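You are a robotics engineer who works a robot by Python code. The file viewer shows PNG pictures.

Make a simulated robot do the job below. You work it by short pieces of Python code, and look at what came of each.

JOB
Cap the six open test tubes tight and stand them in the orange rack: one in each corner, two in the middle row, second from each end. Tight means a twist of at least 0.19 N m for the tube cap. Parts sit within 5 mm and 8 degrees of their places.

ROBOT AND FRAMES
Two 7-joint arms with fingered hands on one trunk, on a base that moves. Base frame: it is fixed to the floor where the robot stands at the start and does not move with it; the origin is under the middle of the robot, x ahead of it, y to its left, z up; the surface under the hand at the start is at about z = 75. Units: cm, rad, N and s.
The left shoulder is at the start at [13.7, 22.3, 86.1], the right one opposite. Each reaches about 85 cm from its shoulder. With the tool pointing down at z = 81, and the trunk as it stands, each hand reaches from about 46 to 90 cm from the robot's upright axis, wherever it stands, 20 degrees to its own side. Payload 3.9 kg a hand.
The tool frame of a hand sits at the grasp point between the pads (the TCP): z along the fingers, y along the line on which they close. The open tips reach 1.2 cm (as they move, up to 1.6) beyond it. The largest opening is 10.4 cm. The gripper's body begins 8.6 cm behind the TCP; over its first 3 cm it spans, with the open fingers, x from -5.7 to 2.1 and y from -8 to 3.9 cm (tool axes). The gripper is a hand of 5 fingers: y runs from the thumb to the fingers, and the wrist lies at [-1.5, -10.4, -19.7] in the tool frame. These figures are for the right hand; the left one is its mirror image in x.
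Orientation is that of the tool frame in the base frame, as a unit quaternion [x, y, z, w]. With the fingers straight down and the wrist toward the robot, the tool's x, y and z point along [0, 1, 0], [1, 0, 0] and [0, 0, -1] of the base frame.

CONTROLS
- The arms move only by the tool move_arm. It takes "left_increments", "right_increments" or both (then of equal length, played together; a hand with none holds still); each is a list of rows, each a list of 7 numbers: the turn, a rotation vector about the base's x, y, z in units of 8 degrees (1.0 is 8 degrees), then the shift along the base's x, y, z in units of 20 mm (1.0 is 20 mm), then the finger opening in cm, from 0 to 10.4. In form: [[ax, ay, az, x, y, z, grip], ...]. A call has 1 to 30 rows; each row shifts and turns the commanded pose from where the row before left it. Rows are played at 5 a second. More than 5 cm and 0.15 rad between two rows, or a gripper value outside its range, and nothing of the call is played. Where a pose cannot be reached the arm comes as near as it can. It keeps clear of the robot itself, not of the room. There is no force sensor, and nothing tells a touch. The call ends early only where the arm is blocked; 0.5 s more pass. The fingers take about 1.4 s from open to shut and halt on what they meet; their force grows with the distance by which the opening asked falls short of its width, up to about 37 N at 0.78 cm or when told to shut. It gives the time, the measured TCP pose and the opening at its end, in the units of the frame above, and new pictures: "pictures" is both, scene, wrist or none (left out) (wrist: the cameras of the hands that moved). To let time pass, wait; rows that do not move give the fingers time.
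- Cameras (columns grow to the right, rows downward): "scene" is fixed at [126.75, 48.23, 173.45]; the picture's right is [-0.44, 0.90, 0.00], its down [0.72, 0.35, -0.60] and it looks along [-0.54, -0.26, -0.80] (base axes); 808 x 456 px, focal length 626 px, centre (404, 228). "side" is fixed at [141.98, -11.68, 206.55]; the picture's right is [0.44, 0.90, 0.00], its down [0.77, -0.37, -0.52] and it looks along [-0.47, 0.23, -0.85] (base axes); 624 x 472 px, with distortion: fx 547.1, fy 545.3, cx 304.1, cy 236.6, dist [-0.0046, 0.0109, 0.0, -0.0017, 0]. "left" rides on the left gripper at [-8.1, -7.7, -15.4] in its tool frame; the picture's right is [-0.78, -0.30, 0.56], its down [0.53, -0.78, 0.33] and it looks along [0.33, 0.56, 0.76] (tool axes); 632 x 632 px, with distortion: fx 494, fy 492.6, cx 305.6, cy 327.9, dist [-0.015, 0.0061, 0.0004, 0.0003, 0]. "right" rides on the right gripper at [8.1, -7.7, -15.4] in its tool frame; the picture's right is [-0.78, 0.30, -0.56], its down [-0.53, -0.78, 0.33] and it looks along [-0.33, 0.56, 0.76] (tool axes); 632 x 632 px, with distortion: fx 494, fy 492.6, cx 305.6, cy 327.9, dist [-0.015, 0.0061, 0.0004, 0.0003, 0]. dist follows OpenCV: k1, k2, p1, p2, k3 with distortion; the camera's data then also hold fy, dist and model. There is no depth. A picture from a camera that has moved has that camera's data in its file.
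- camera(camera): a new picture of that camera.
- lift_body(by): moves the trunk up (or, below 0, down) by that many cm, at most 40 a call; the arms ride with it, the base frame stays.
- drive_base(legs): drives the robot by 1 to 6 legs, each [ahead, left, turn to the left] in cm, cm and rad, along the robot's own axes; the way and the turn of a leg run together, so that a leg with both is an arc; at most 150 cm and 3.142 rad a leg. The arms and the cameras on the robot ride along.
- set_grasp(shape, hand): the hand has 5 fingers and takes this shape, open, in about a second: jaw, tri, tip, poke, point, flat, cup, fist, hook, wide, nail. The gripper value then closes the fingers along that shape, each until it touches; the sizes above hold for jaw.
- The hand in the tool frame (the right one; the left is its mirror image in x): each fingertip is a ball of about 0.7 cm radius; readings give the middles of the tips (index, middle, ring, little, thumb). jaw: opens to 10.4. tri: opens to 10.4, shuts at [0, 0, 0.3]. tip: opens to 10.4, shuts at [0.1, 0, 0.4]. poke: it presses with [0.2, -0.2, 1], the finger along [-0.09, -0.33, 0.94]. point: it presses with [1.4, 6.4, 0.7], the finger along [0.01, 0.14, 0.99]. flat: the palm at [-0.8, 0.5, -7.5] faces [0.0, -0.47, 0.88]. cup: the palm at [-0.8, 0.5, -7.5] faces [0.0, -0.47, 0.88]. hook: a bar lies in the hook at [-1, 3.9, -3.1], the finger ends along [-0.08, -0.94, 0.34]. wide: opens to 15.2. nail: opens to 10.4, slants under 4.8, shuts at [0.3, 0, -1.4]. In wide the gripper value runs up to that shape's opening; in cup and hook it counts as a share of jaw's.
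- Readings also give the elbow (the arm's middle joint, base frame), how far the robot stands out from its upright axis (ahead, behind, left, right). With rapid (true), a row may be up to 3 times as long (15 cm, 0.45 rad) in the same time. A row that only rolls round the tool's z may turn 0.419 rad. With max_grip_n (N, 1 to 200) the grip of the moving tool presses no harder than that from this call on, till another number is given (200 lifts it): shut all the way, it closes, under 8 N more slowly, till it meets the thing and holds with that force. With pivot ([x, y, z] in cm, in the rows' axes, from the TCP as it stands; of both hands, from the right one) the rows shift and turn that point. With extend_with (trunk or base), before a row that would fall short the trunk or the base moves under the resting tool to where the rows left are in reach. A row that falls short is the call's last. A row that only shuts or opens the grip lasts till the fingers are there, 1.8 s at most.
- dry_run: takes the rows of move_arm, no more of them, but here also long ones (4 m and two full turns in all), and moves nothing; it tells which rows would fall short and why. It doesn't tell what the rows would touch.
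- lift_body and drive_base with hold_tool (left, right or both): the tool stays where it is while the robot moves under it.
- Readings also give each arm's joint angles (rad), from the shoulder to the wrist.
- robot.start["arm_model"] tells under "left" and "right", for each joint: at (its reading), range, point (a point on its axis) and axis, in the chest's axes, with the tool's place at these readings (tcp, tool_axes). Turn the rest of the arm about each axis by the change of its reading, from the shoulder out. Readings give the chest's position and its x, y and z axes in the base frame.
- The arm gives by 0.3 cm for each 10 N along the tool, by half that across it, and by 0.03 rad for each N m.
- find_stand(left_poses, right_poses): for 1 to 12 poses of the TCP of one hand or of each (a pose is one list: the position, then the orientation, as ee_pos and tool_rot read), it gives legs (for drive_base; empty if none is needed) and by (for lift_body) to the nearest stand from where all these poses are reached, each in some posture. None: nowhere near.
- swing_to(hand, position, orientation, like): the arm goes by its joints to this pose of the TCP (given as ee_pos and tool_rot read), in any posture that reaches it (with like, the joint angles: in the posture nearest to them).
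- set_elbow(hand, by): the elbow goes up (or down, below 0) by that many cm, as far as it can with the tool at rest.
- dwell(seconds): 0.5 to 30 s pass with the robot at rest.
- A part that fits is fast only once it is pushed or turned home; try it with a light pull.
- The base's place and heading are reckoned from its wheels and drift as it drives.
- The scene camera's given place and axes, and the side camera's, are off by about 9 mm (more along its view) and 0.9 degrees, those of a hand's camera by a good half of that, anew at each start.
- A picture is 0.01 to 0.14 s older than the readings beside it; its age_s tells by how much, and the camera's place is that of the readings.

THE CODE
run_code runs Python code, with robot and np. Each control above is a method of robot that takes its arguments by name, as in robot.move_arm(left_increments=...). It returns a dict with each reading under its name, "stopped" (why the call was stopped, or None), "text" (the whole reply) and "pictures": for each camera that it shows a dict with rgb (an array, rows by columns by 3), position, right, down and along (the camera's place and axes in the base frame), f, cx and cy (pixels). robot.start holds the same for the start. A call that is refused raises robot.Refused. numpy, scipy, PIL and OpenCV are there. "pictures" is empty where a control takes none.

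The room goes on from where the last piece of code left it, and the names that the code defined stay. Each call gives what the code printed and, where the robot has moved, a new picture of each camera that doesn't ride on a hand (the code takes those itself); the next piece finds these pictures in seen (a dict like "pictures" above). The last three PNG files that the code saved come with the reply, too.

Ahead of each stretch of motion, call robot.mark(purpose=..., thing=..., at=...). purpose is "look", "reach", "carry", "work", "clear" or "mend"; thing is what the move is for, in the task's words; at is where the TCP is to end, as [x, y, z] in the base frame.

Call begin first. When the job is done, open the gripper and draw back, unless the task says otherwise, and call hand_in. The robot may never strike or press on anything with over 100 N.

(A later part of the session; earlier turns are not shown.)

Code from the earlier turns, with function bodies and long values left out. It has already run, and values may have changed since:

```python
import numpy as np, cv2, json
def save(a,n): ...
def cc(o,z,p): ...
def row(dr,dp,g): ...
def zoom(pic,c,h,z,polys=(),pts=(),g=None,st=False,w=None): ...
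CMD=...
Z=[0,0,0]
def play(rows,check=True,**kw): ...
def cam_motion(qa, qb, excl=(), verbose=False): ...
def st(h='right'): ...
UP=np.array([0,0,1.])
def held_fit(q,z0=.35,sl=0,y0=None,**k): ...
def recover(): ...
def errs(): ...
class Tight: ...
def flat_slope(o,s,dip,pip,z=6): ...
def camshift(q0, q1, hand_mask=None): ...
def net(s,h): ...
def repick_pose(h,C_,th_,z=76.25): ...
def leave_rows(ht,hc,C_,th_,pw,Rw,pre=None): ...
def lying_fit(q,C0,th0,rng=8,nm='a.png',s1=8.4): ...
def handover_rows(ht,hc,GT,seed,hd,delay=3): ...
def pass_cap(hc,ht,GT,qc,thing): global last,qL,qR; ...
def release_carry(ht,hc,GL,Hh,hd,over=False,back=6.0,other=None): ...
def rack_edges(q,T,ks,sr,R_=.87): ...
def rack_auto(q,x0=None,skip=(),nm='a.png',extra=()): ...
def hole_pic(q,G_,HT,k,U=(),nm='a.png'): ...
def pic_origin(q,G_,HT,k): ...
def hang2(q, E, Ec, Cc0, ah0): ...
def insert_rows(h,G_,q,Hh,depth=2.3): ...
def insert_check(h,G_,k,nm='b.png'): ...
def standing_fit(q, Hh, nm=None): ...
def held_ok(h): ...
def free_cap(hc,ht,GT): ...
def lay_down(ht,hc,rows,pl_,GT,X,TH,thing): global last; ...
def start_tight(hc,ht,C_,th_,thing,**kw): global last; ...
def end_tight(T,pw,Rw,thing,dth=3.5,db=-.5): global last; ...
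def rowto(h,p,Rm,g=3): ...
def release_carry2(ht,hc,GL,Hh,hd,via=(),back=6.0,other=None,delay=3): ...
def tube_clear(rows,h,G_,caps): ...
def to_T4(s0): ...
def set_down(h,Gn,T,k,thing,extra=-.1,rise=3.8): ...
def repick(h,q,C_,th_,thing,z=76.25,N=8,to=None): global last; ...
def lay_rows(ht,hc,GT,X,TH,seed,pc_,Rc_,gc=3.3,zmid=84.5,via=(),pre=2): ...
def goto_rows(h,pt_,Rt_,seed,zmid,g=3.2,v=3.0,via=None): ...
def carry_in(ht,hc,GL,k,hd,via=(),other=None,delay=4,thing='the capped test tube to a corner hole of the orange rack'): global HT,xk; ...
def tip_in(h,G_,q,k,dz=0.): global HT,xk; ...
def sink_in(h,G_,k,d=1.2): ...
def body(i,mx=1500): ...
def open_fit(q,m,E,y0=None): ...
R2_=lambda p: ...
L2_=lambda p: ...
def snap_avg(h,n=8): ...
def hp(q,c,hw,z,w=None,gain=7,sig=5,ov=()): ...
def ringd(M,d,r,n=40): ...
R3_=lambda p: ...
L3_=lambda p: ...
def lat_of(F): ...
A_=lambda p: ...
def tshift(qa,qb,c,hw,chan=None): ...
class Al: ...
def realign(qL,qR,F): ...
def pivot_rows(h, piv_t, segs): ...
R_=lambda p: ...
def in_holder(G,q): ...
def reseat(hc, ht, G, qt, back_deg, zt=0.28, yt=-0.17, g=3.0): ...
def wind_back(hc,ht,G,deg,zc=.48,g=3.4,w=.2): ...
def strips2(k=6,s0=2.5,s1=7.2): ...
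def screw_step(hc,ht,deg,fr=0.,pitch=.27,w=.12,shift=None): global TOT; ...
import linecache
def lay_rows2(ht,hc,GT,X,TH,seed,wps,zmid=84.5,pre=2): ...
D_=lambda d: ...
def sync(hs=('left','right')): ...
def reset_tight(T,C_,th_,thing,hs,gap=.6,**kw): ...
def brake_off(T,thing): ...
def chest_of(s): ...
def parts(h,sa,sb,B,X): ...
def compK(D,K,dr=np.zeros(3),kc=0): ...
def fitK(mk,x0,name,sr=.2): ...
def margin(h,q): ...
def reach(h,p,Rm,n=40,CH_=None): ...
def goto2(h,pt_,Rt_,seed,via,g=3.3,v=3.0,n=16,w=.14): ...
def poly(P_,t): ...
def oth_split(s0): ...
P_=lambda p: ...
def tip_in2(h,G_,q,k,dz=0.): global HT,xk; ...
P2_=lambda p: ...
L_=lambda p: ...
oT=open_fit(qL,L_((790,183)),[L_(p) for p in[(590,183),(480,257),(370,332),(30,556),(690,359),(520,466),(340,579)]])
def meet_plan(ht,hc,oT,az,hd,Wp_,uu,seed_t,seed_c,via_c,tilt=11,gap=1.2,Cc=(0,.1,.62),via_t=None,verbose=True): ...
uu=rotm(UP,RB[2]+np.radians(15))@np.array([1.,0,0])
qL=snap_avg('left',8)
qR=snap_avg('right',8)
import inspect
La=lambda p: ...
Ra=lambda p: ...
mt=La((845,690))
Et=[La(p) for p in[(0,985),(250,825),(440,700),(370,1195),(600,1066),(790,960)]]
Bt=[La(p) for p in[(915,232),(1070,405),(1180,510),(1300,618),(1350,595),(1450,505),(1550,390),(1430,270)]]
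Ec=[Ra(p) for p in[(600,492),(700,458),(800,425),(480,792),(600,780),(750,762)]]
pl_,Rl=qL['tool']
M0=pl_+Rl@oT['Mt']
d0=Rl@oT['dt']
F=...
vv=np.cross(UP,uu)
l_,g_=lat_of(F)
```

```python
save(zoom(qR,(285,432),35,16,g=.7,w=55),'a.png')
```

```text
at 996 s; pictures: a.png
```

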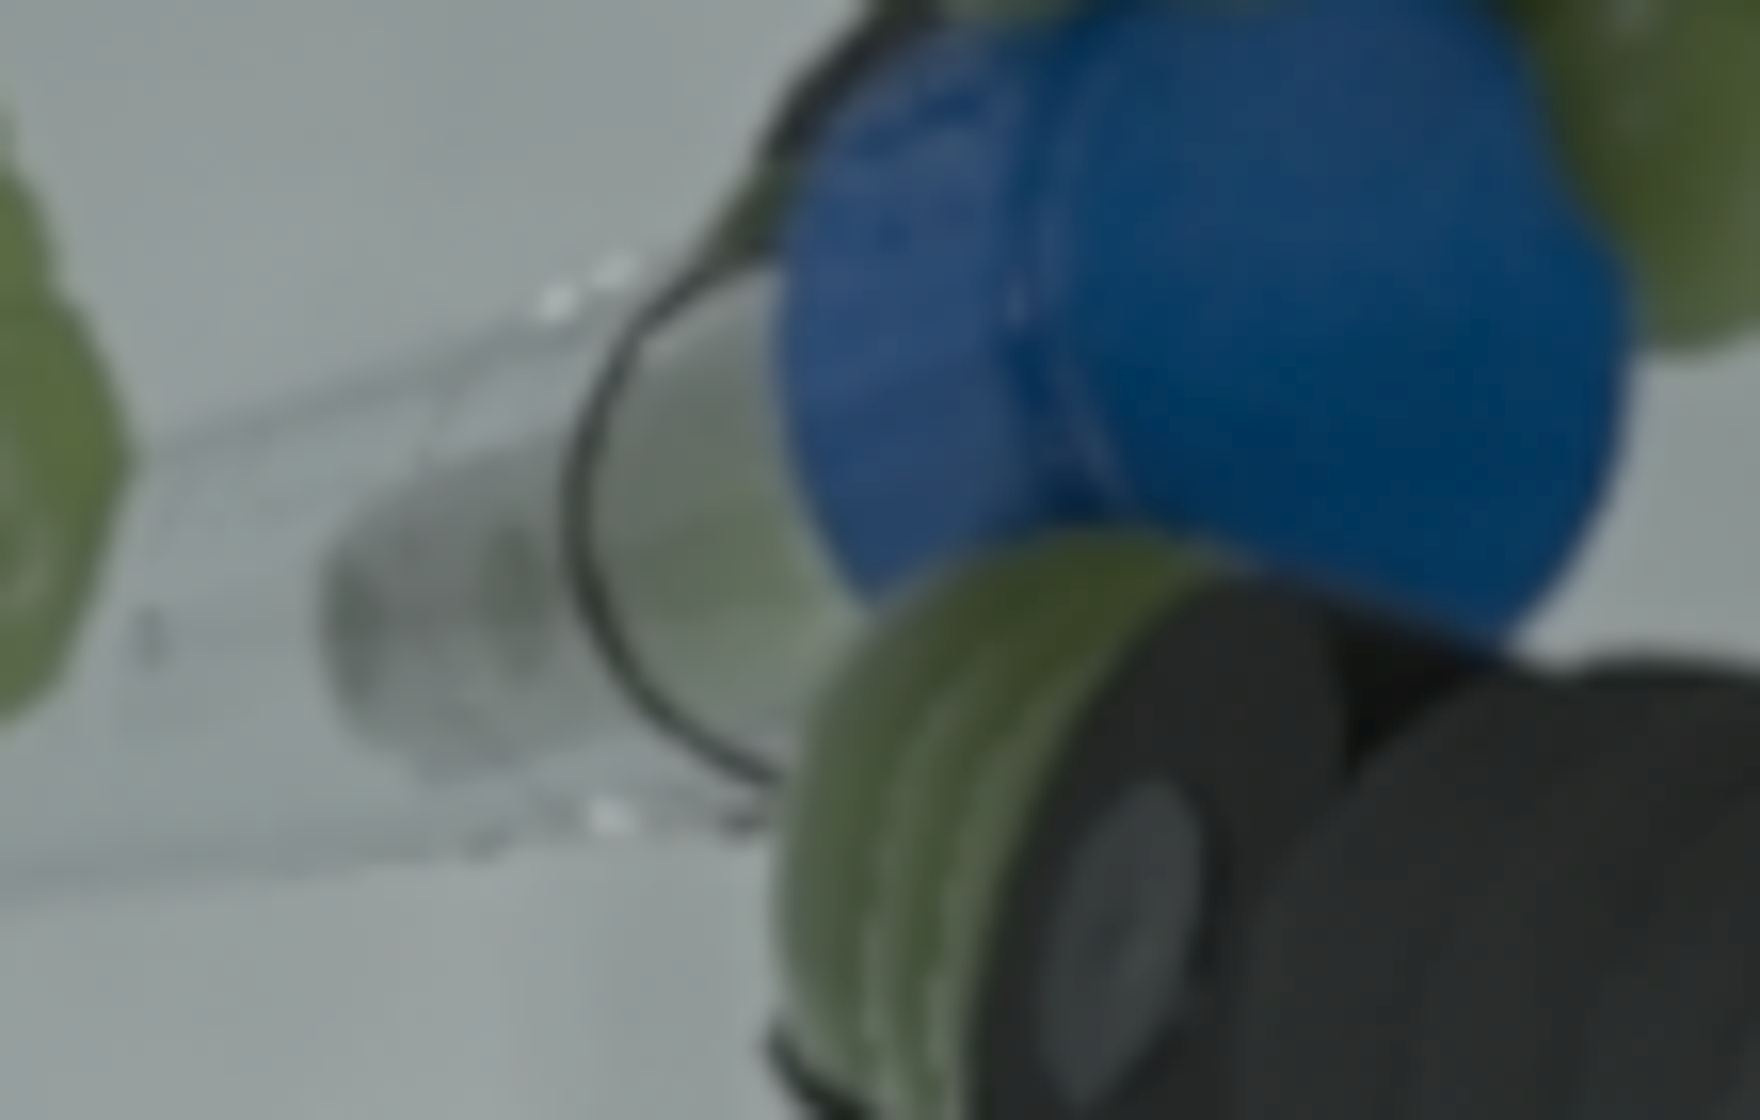

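```python
Rb_=lambda p:cc((230,397),16,p)
Rr_=[Rb_(p) for p in[(700,278),(635,335),(592,420),(578,500),(586,590),(625,675),(690,740),(765,778)]]
F=pair4(qL,qR,mt,Et,Ec,Rc_=Rr_,M0=M0,d0=d0,dprior=.05,Cc0=(0,.1,.6),cprior=.15,Bt=Bt,aprior=.08,Mp=(.2,.2,.2),r0=.73,rs=.02,ks=(1.09,.81))
l_,g_=lat_of(F); print('u %.3f v %.3f gap %.3f'%(l_@uu,l_@vv,g_),'tilt u,v',np.degrees((F['a']-F['d'])@uu),np.degrees((F['a']-F['d'])@vv))
o=held_fit(qL,z0=.5); print(o['z'],o['sl'],o['y0'],o['n'],qL['state']['left_fingertips'])
save(o['im'],'b.png')
```

```text
mouth [64.12 20.63 91.46] d [-0.   -0.03  1.  ] | in hand [-5.    0.21  0.76] [-1.    0.02  0.03] 
cap [64.41 20.91 93.32] a [0.16 0.09 0.98] [0.02 0.02] | in hand [-0.05  0.07  0.64] [ 0.01 -0.01 -1.  ] 
offset [-0.02 -0.03 -0.09  0.   -0.    0.    0.16 -0.3   0.73  1.09  0.81] rel sd [0.02 0.02 0.03] cost 12.9/85
rim gap 1.31 lateral [0.2  0.28 0.01] tilt deg 11.3
u 0.313 v 0.143 gap 1.314 tilt u,v 11.121841699705735 1.4601188725926502
0.2028849362367847 0.014789303586411697 -0.022499999999999964 10 [[-0.86, 1.25, 0.5], [0.94, 1.36, 0.36], [2.5, -0.39, -6.51], [3.71, -0.65, -7.08], [-0.01, -1.35, 0.22]]
at 996 s; pictures: a.png, b.png
```

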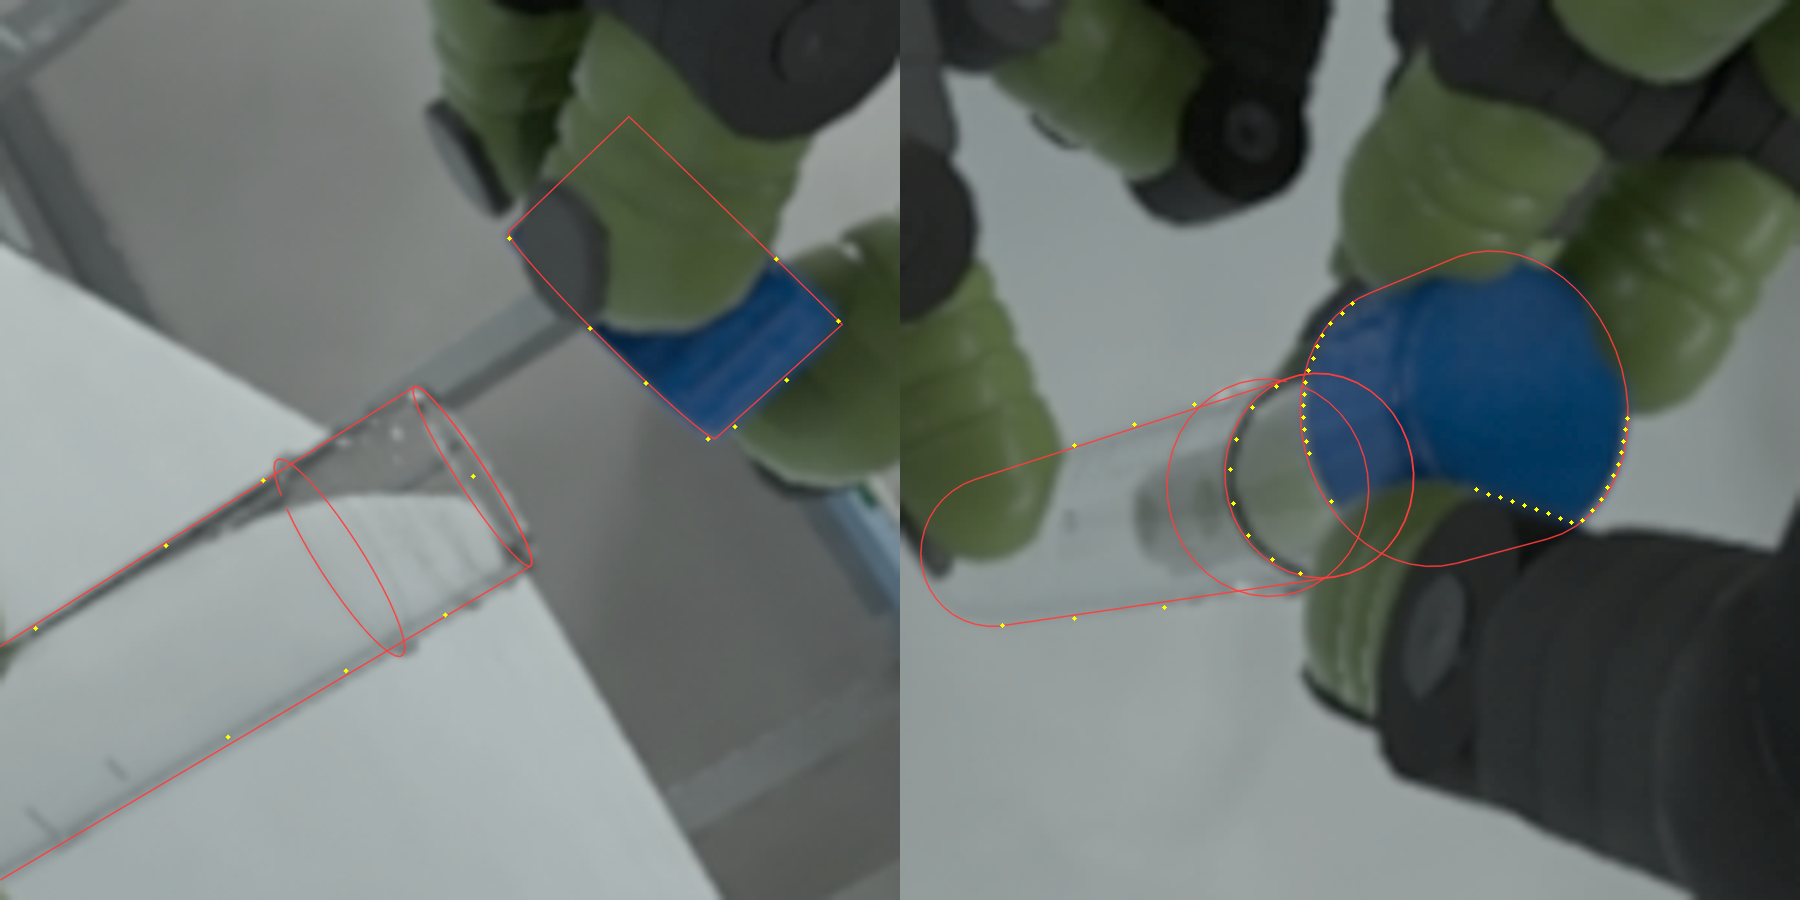

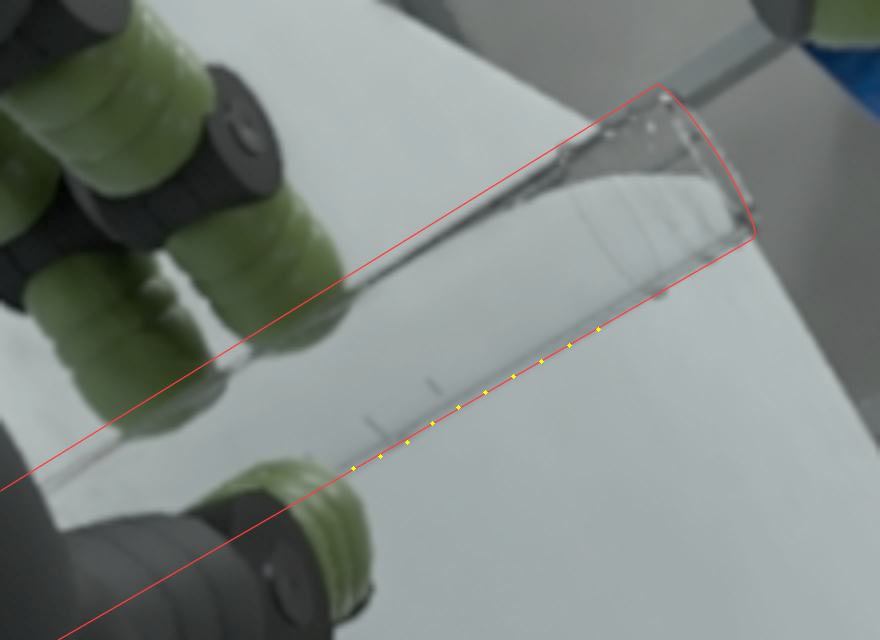

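```python
F0=F; dl=uu*(-.02)+vv*(-.13); q0L=qL; q0R=qR; dn=F['d']
robot.mark(purpose='carry',thing='fifth cap: hook its low side over the neck',at=[float(v) for v in CMD['right'][0]+dl-dn*1.33])
play({'right':[row(Z,dl*.5-dn*.25,0),row(Z,dl*.5-dn*.4,0),row(Z,-dn*.3,0),row(Z,-dn*.2,0),row(Z,-dn*.18,0)]},free=False)
qL=snap_avg('left',8); qR=snap_avg('right',8); print(cam_motion(q0L,qL)); st('left'); st('right')
save(zoom(qL,(420,335),60,10,g=.7,w=85),'a.png'); save(hp(qR,(265,430),55,10,w=85,gain=4),'b.png')
```

```text
right err [-0.08 -0.15 -0.03] [ 0. -0.  0.]
[-0.19 -0.16 -0.29  0.27 -0.29  0.04]
   left w 1.39 I [-0.86, 1.25, 0.5] M [0.94, 1.36, 0.36] T [-0.01, -1.35, 0.22]
   right w 0.9 I [0.8, 1.08, 0.45] M [-0.88, 1.25, 0.26] T [0.0, -1.46, 0.31]
at 997 s; pictures: scene, side, a.png, b.png
```

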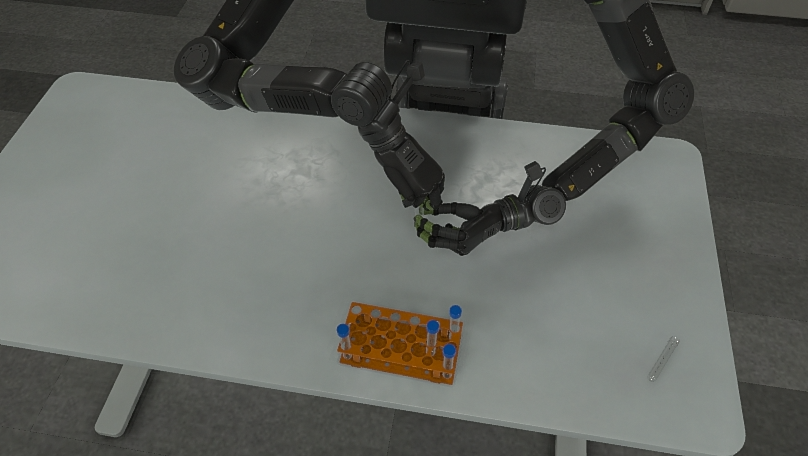

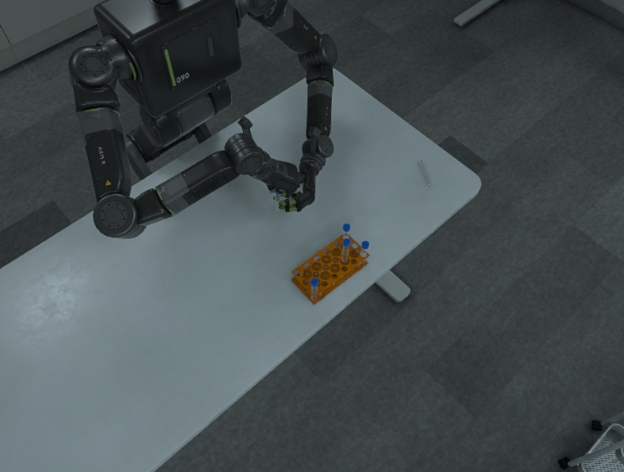

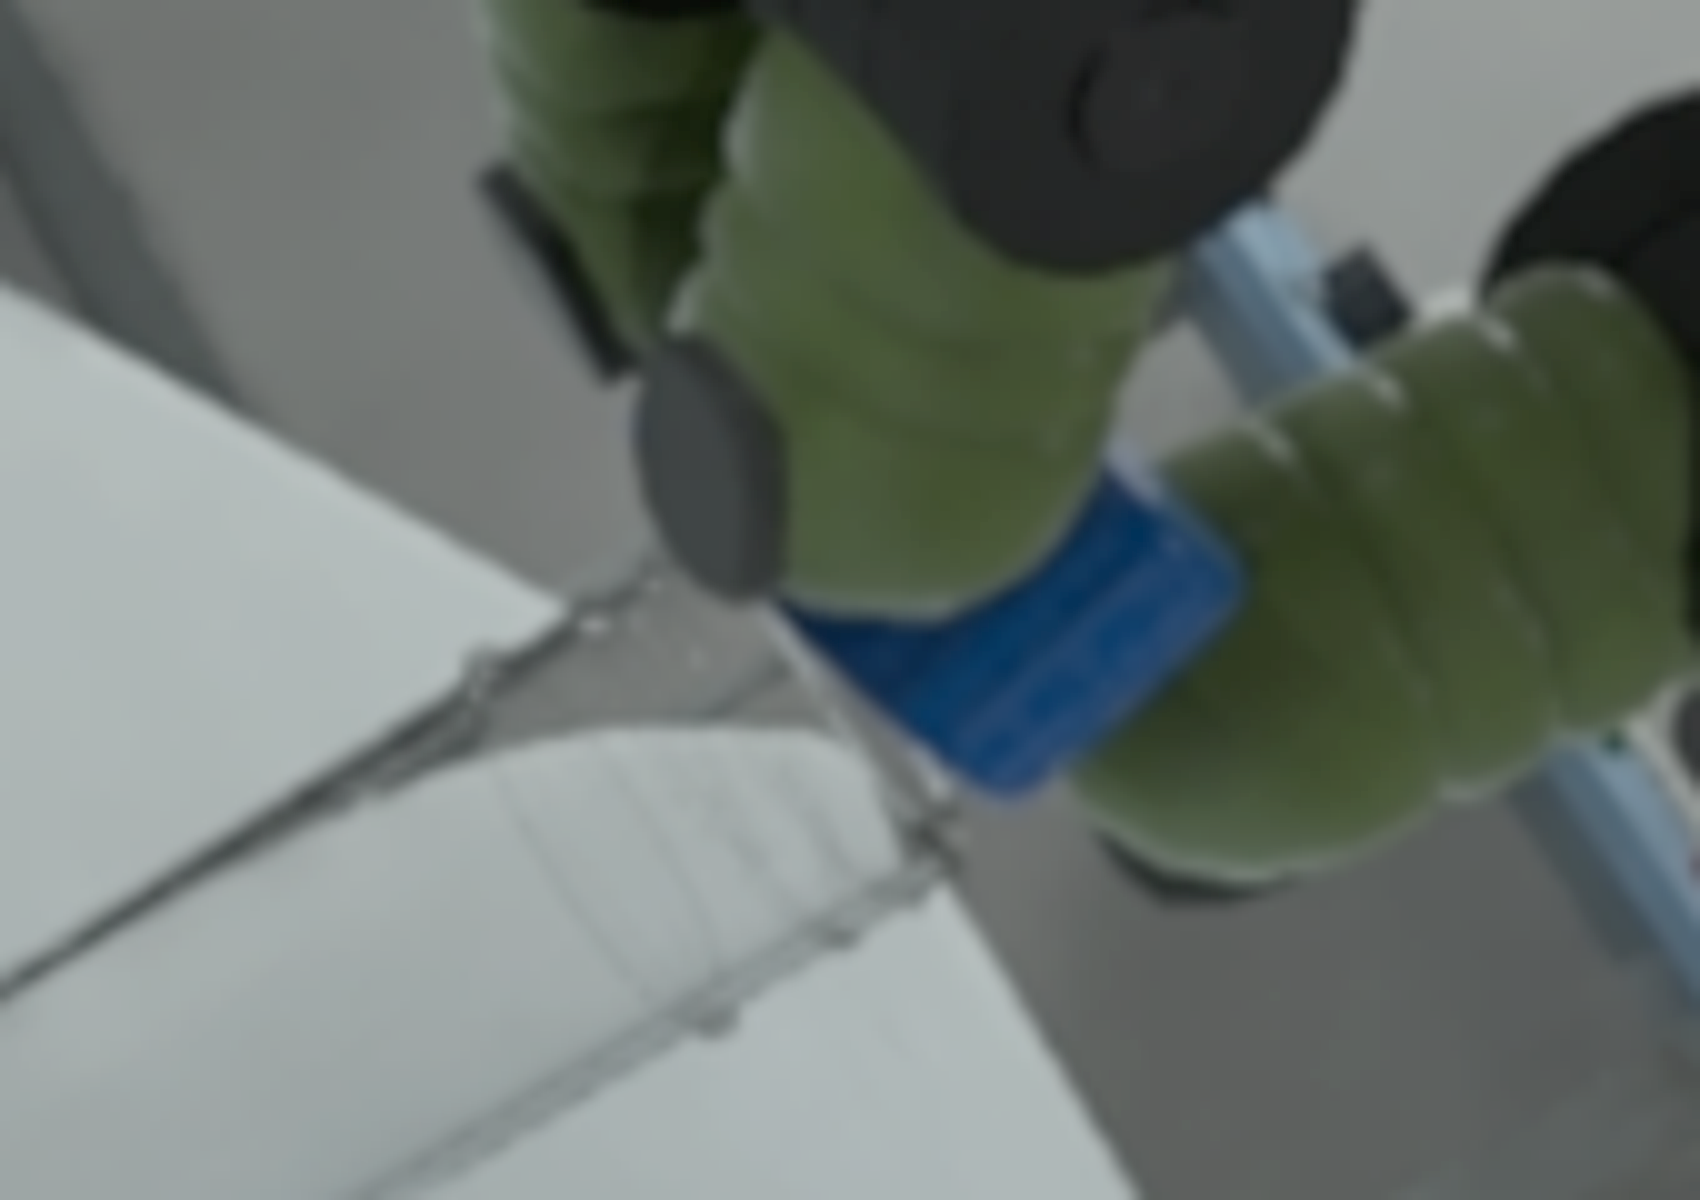

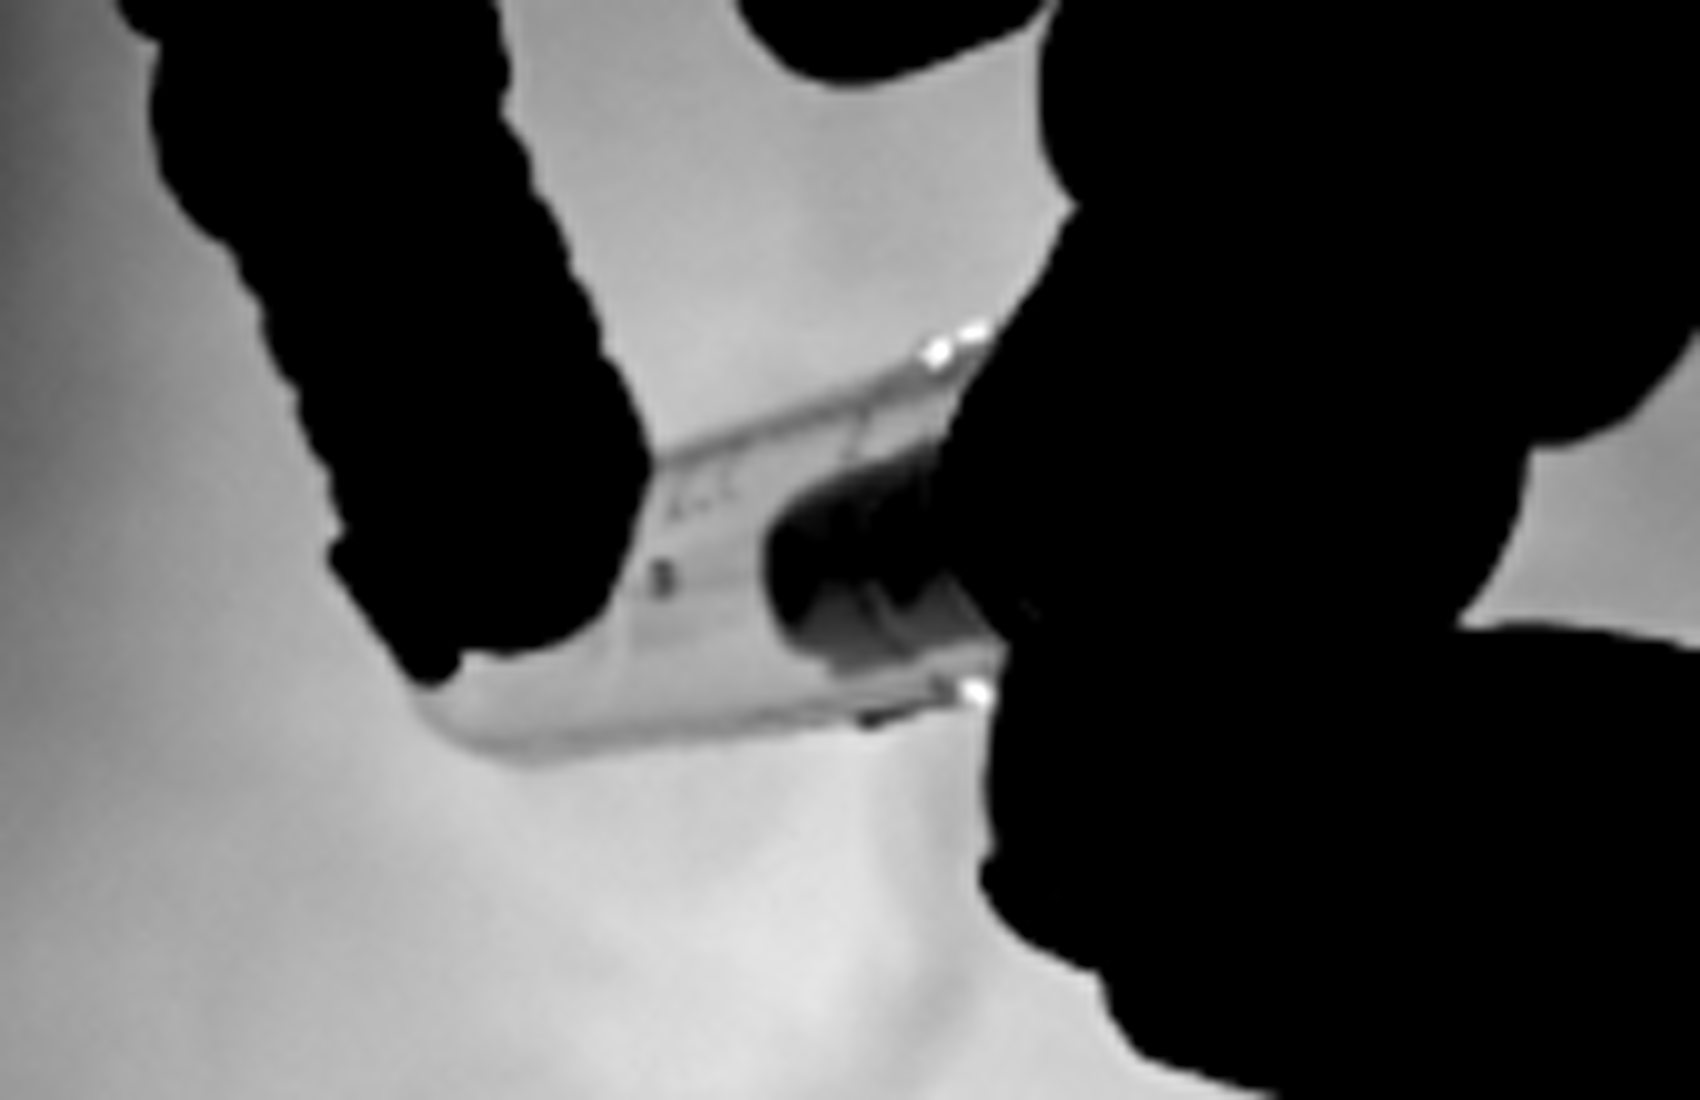

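```python
Bt2=[La(p) for p in[(775,600),(880,700),(990,800),(1030,798),(1130,712),(1245,585),(1180,497),(1130,440)]]
Ec2=[Ra(p) for p in[(660,455),(780,413),(900,370),(540,772),(660,750),(800,730)]]
Fb=pair4(qL,qR,mt,Et,Ec2,M0=F0['M'],d0=F0['d'],dprior=.03,Cc0=F0['Cc'],cprior=.06,Bt=Bt2,aprior=.05,Mp=(.1,.1,.1),r0=.73,rs=.02,ks=(1.09,.81))
l_,g_=lat_of(Fb); print('u %.3f v %.3f gap %.3f'%(l_@uu,l_@vv,g_),'tilt u,v',np.degrees((Fb['a']-Fb['d'])@uu),np.degrees((Fb['a']-Fb['d'])@vv))
m_=cam_motion(q0R,qR); print(m_, m_[3:]@uu, m_[3:]@vv)
```

```text
mouth [64.12 20.62 91.49] d [-0.01 -0.02  1.  ] | in hand [-5.    0.21  0.74] [-1.    0.01  0.02] 
cap [64.44 20.79 92.14] a [0.15 0.09 0.99] [0.03 0.03] | in hand [-0.06  0.08  0.63] [ 0.02 -0.01 -1.  ] 
offset [ 0.08 -0.01  0.05  0.   -0.   -0.   -0.04 -0.32  0.72  1.09  0.81] rel sd [0.04 0.04 0.03] cost 8.8/81
rim gap 0.11 lateral [0.24 0.13 0.  ] tilt deg 10.7
u 0.272 v -0.011 gap 0.114 tilt u,v 10.607631279840863 0.9937525824075552
[  4.27   5.23  -1.59  -0.28  -3.75 -12.03] -2.1097222709062873 -3.1186694148791156
at 997 s; pictures: a.png
```

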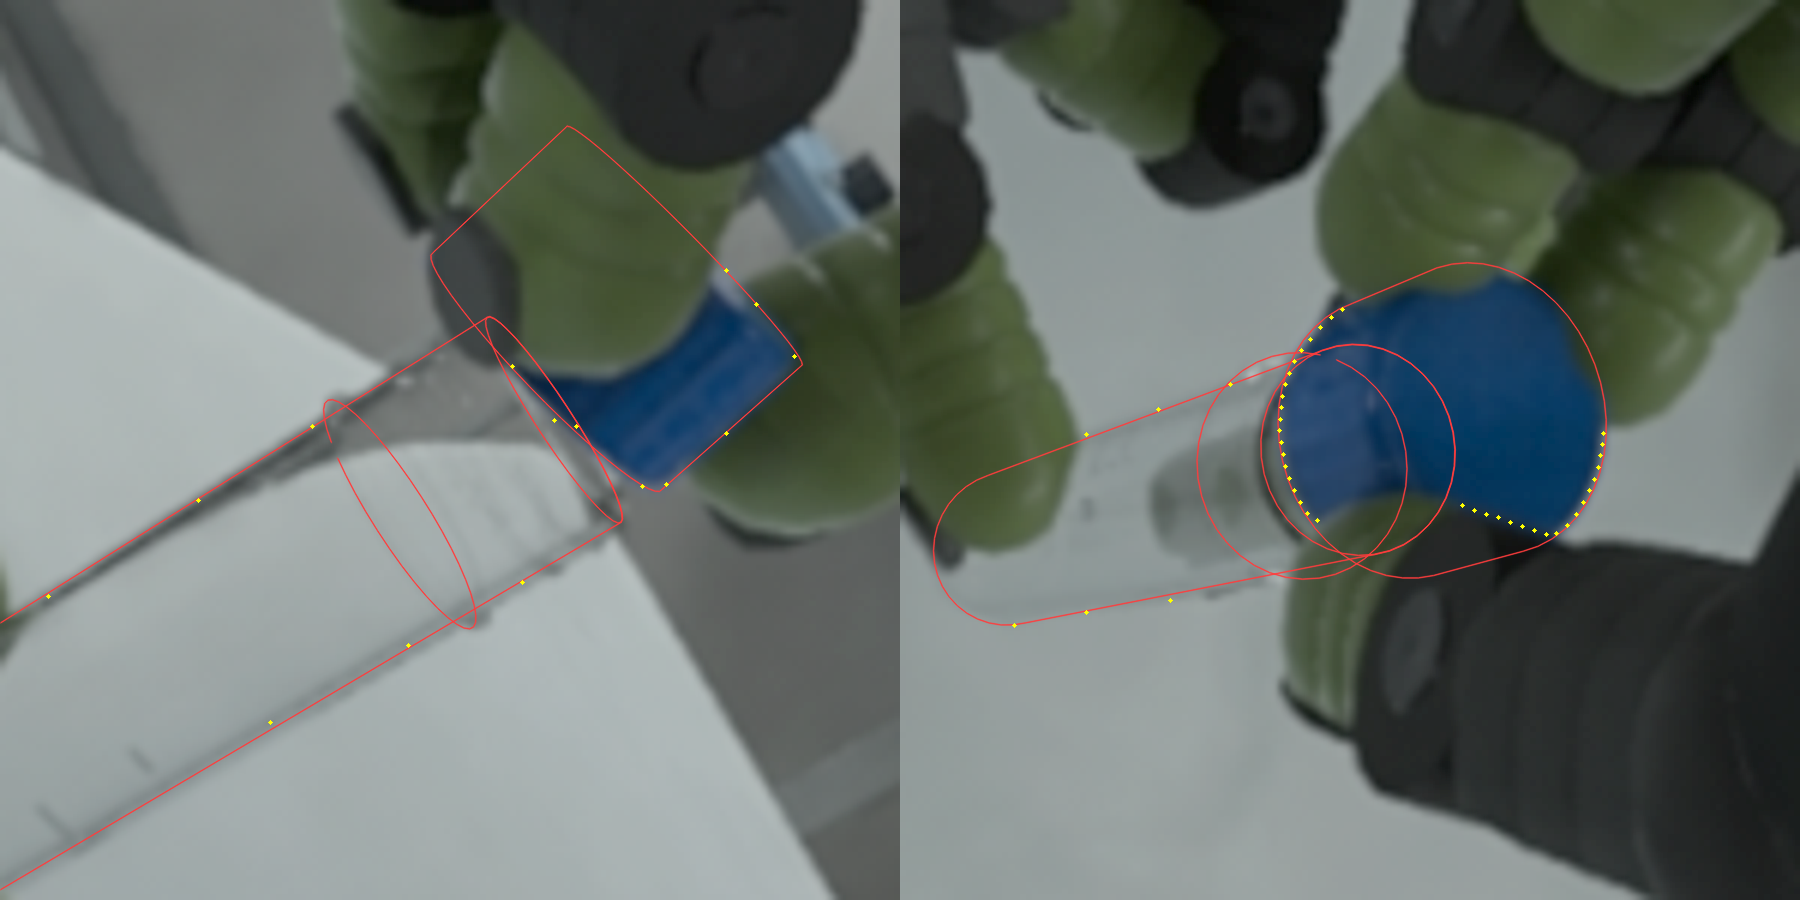

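```python
dl=-uu*.50-vv*.0
robot.mark(purpose='carry',thing='fifth cap: hook its low side over the neck',at=[float(v) for v in CMD['right'][0]+dl-dn*.38])
play({'right':[row(Z,-dn*.12,0),row(Z,-dn*.08,0)]+[row(Z,dl*f-dn*z_,0) for f,z_ in((.2,0),(.22,.01),(.22,.03),(.2,.06),(.16,.08))]},free=False)
qL=snap_avg('left',8); qR=snap_avg('right',8); m_=cam_motion(q0L,qL); print(m_,m_[3:]@uu,m_[3:]@vv); st('left'); st('right')
save(zoom(qL,(420,335),60,10,g=.7,w=85),'a.png'); save(zoom(qR,(285,432),35,16,g=.7,w=55),'b.png')
```

```text
right err [0.12 0.04 0.06] [-0. -0.  0.]
[ 1.07 -0.06 -0.3   0.03 -0.19 -0.38] -0.06685492580539588 -0.1750909089833624
   left w 1.42 I [-0.84, 1.17, 0.33] M [0.94, 1.36, 0.36] T [0.12, -1.31, 0.24]
   right w 0.91 I [0.8, 1.08, 0.45] M [-0.88, 1.25, 0.26] T [-0.14, -1.55, 0.33]
at 999 s; pictures: scene, side, a.png, b.png
```

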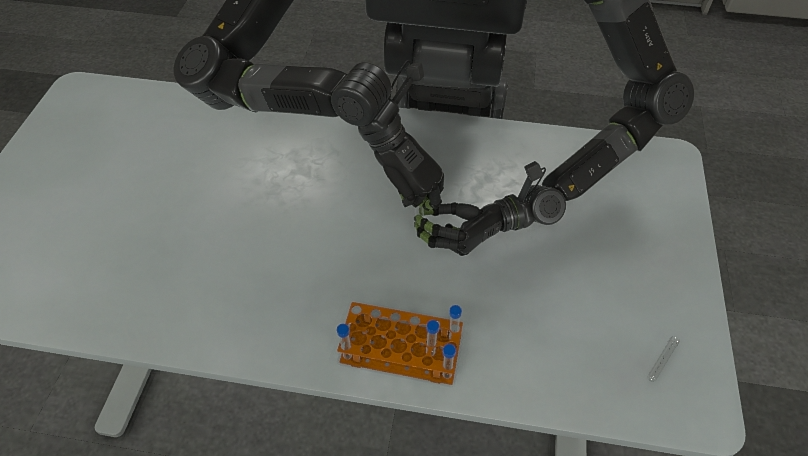

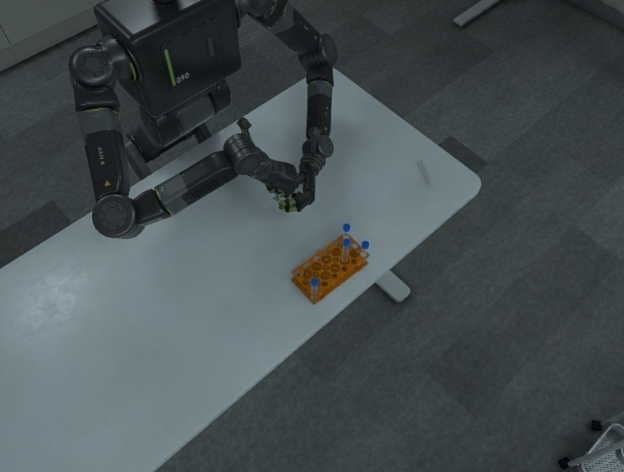

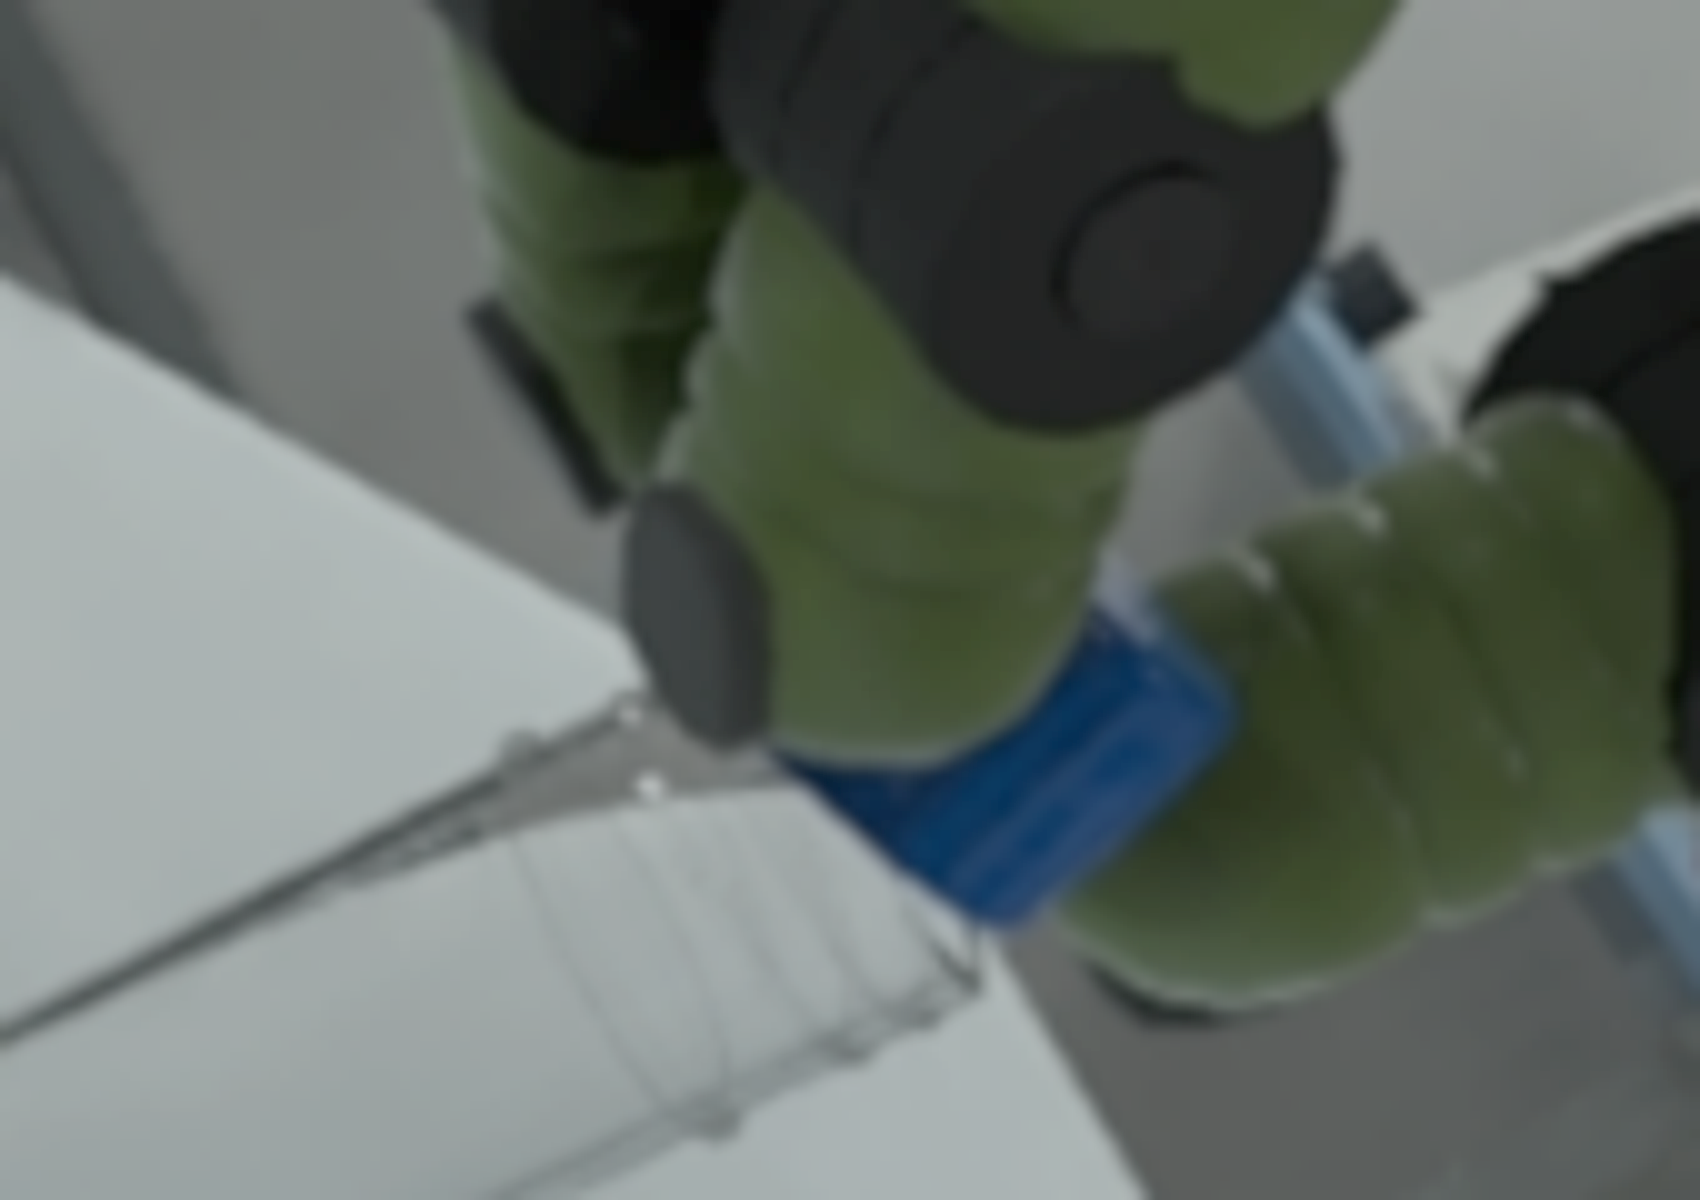

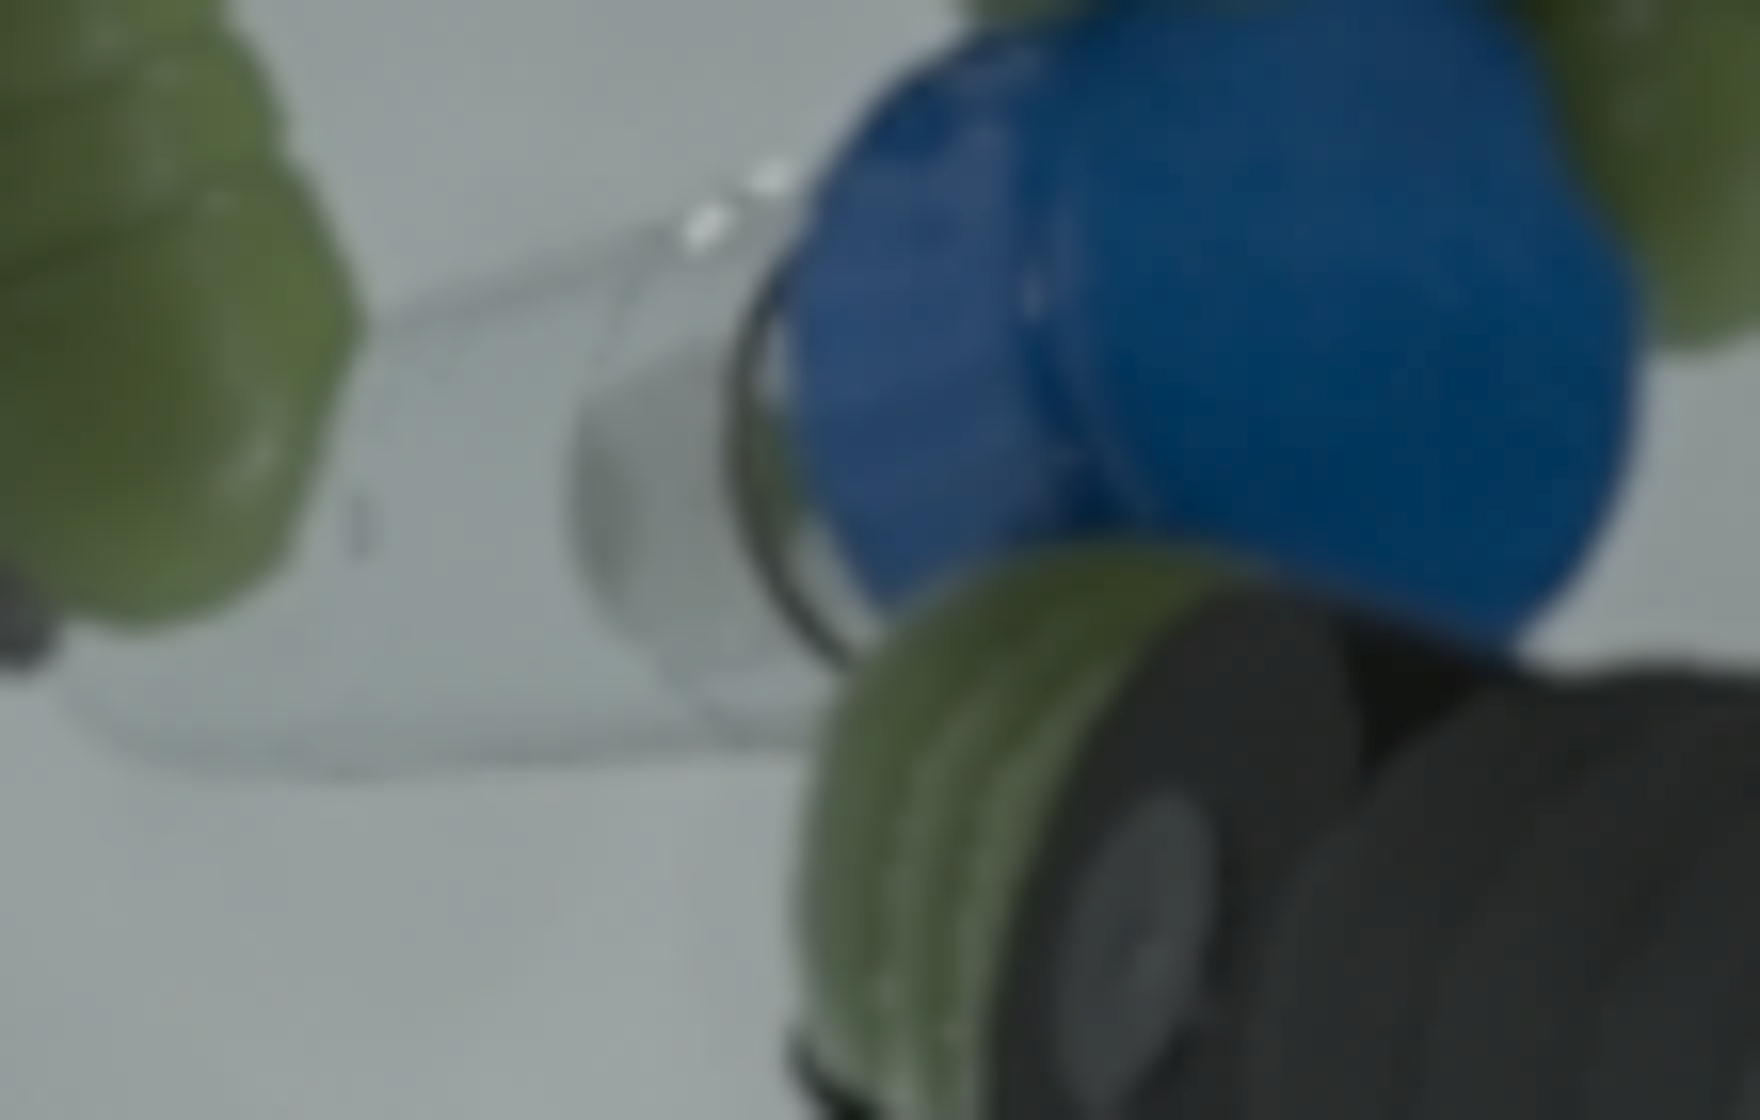

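```python
Bt3=[La(p) for p in[(770,755),(870,835),(975,922),(1020,925),(1130,830),(1238,715),(1180,620),(1120,555)]]
Et3=[La(p) for p in[(0,1030),(250,888),(450,780),(520,1192),(660,1125),(900,1022)]]
Ec3=[Rb_(p) for p in[(400,315),(520,275),(640,235),(380,782),(520,772),(680,758)]]
Rr3=[Rb_(p) for p in[(785,275),(745,350),(733,430),(742,510),(775,585),(835,660)]]
Rt3=[La(p) for p in[(975,988),(905,910),(945,962)]]
Fc=pair4(qL,qR,None,Et3,Ec3,Rt=Rt3,Rc_=Rr3,M0=Fb['M']-uu*.35,d0=Fb['d']-uu*.07,dprior=.05,Cc0=Fb['Cc'],cprior=.06,Bt=Bt3,aprior=.05,Mp=(.12,.3,.3),r0=.73,rs=.02,ks=(1.09,.81))
l_,g_=lat_of(Fc); print('u %.3f v %.3f gap %.3f'%(l_@uu,l_@vv,g_),'tilt u,v',np.degrees((Fc['a']-Fc['d'])@uu),np.degrees((Fc['a']-Fc['d'])@vv))
dm=Fc['M']-Fb['M']; print('mouth moved',dm@uu,dm@vv,dm[2])
m_=cam_motion(q0R,qR); print(m_, m_[3:]@uu, m_[3:]@vv)
```

```text
mouth [63.76 20.41 91.31] d [-0.07 -0.08  0.99] | in hand [-4.88 -0.16  0.91] [-1.   -0.06  0.06] 
cap [64.12 20.66 91.82] a [0.16 0.12 0.98] [0.03 0.02] | in hand [-0.07  0.07  0.61] [ 0.01  0.02 -1.  ] 
offset [-0.01 -0.02  0.03  0.   -0.   -0.    0.09 -0.37  0.74  1.09  0.81] rel sd [0.02 0.02 0.03] cost 12.7/89
rim gap -0.06 lateral [0.27 0.18 0.03] tilt deg 17.2
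u 0.322 v 0.025 gap -0.064 tilt u,v 16.844515966464456 3.020603642411686
mouth moved -0.4153457181474766 -0.010506771711707016 -0.17178898601090964
[  6.03   5.99  -2.51  -4.26  -7.63 -15.33] -7.486674592604567 -4.503505118017466
at 999 s; pictures: a.png
```

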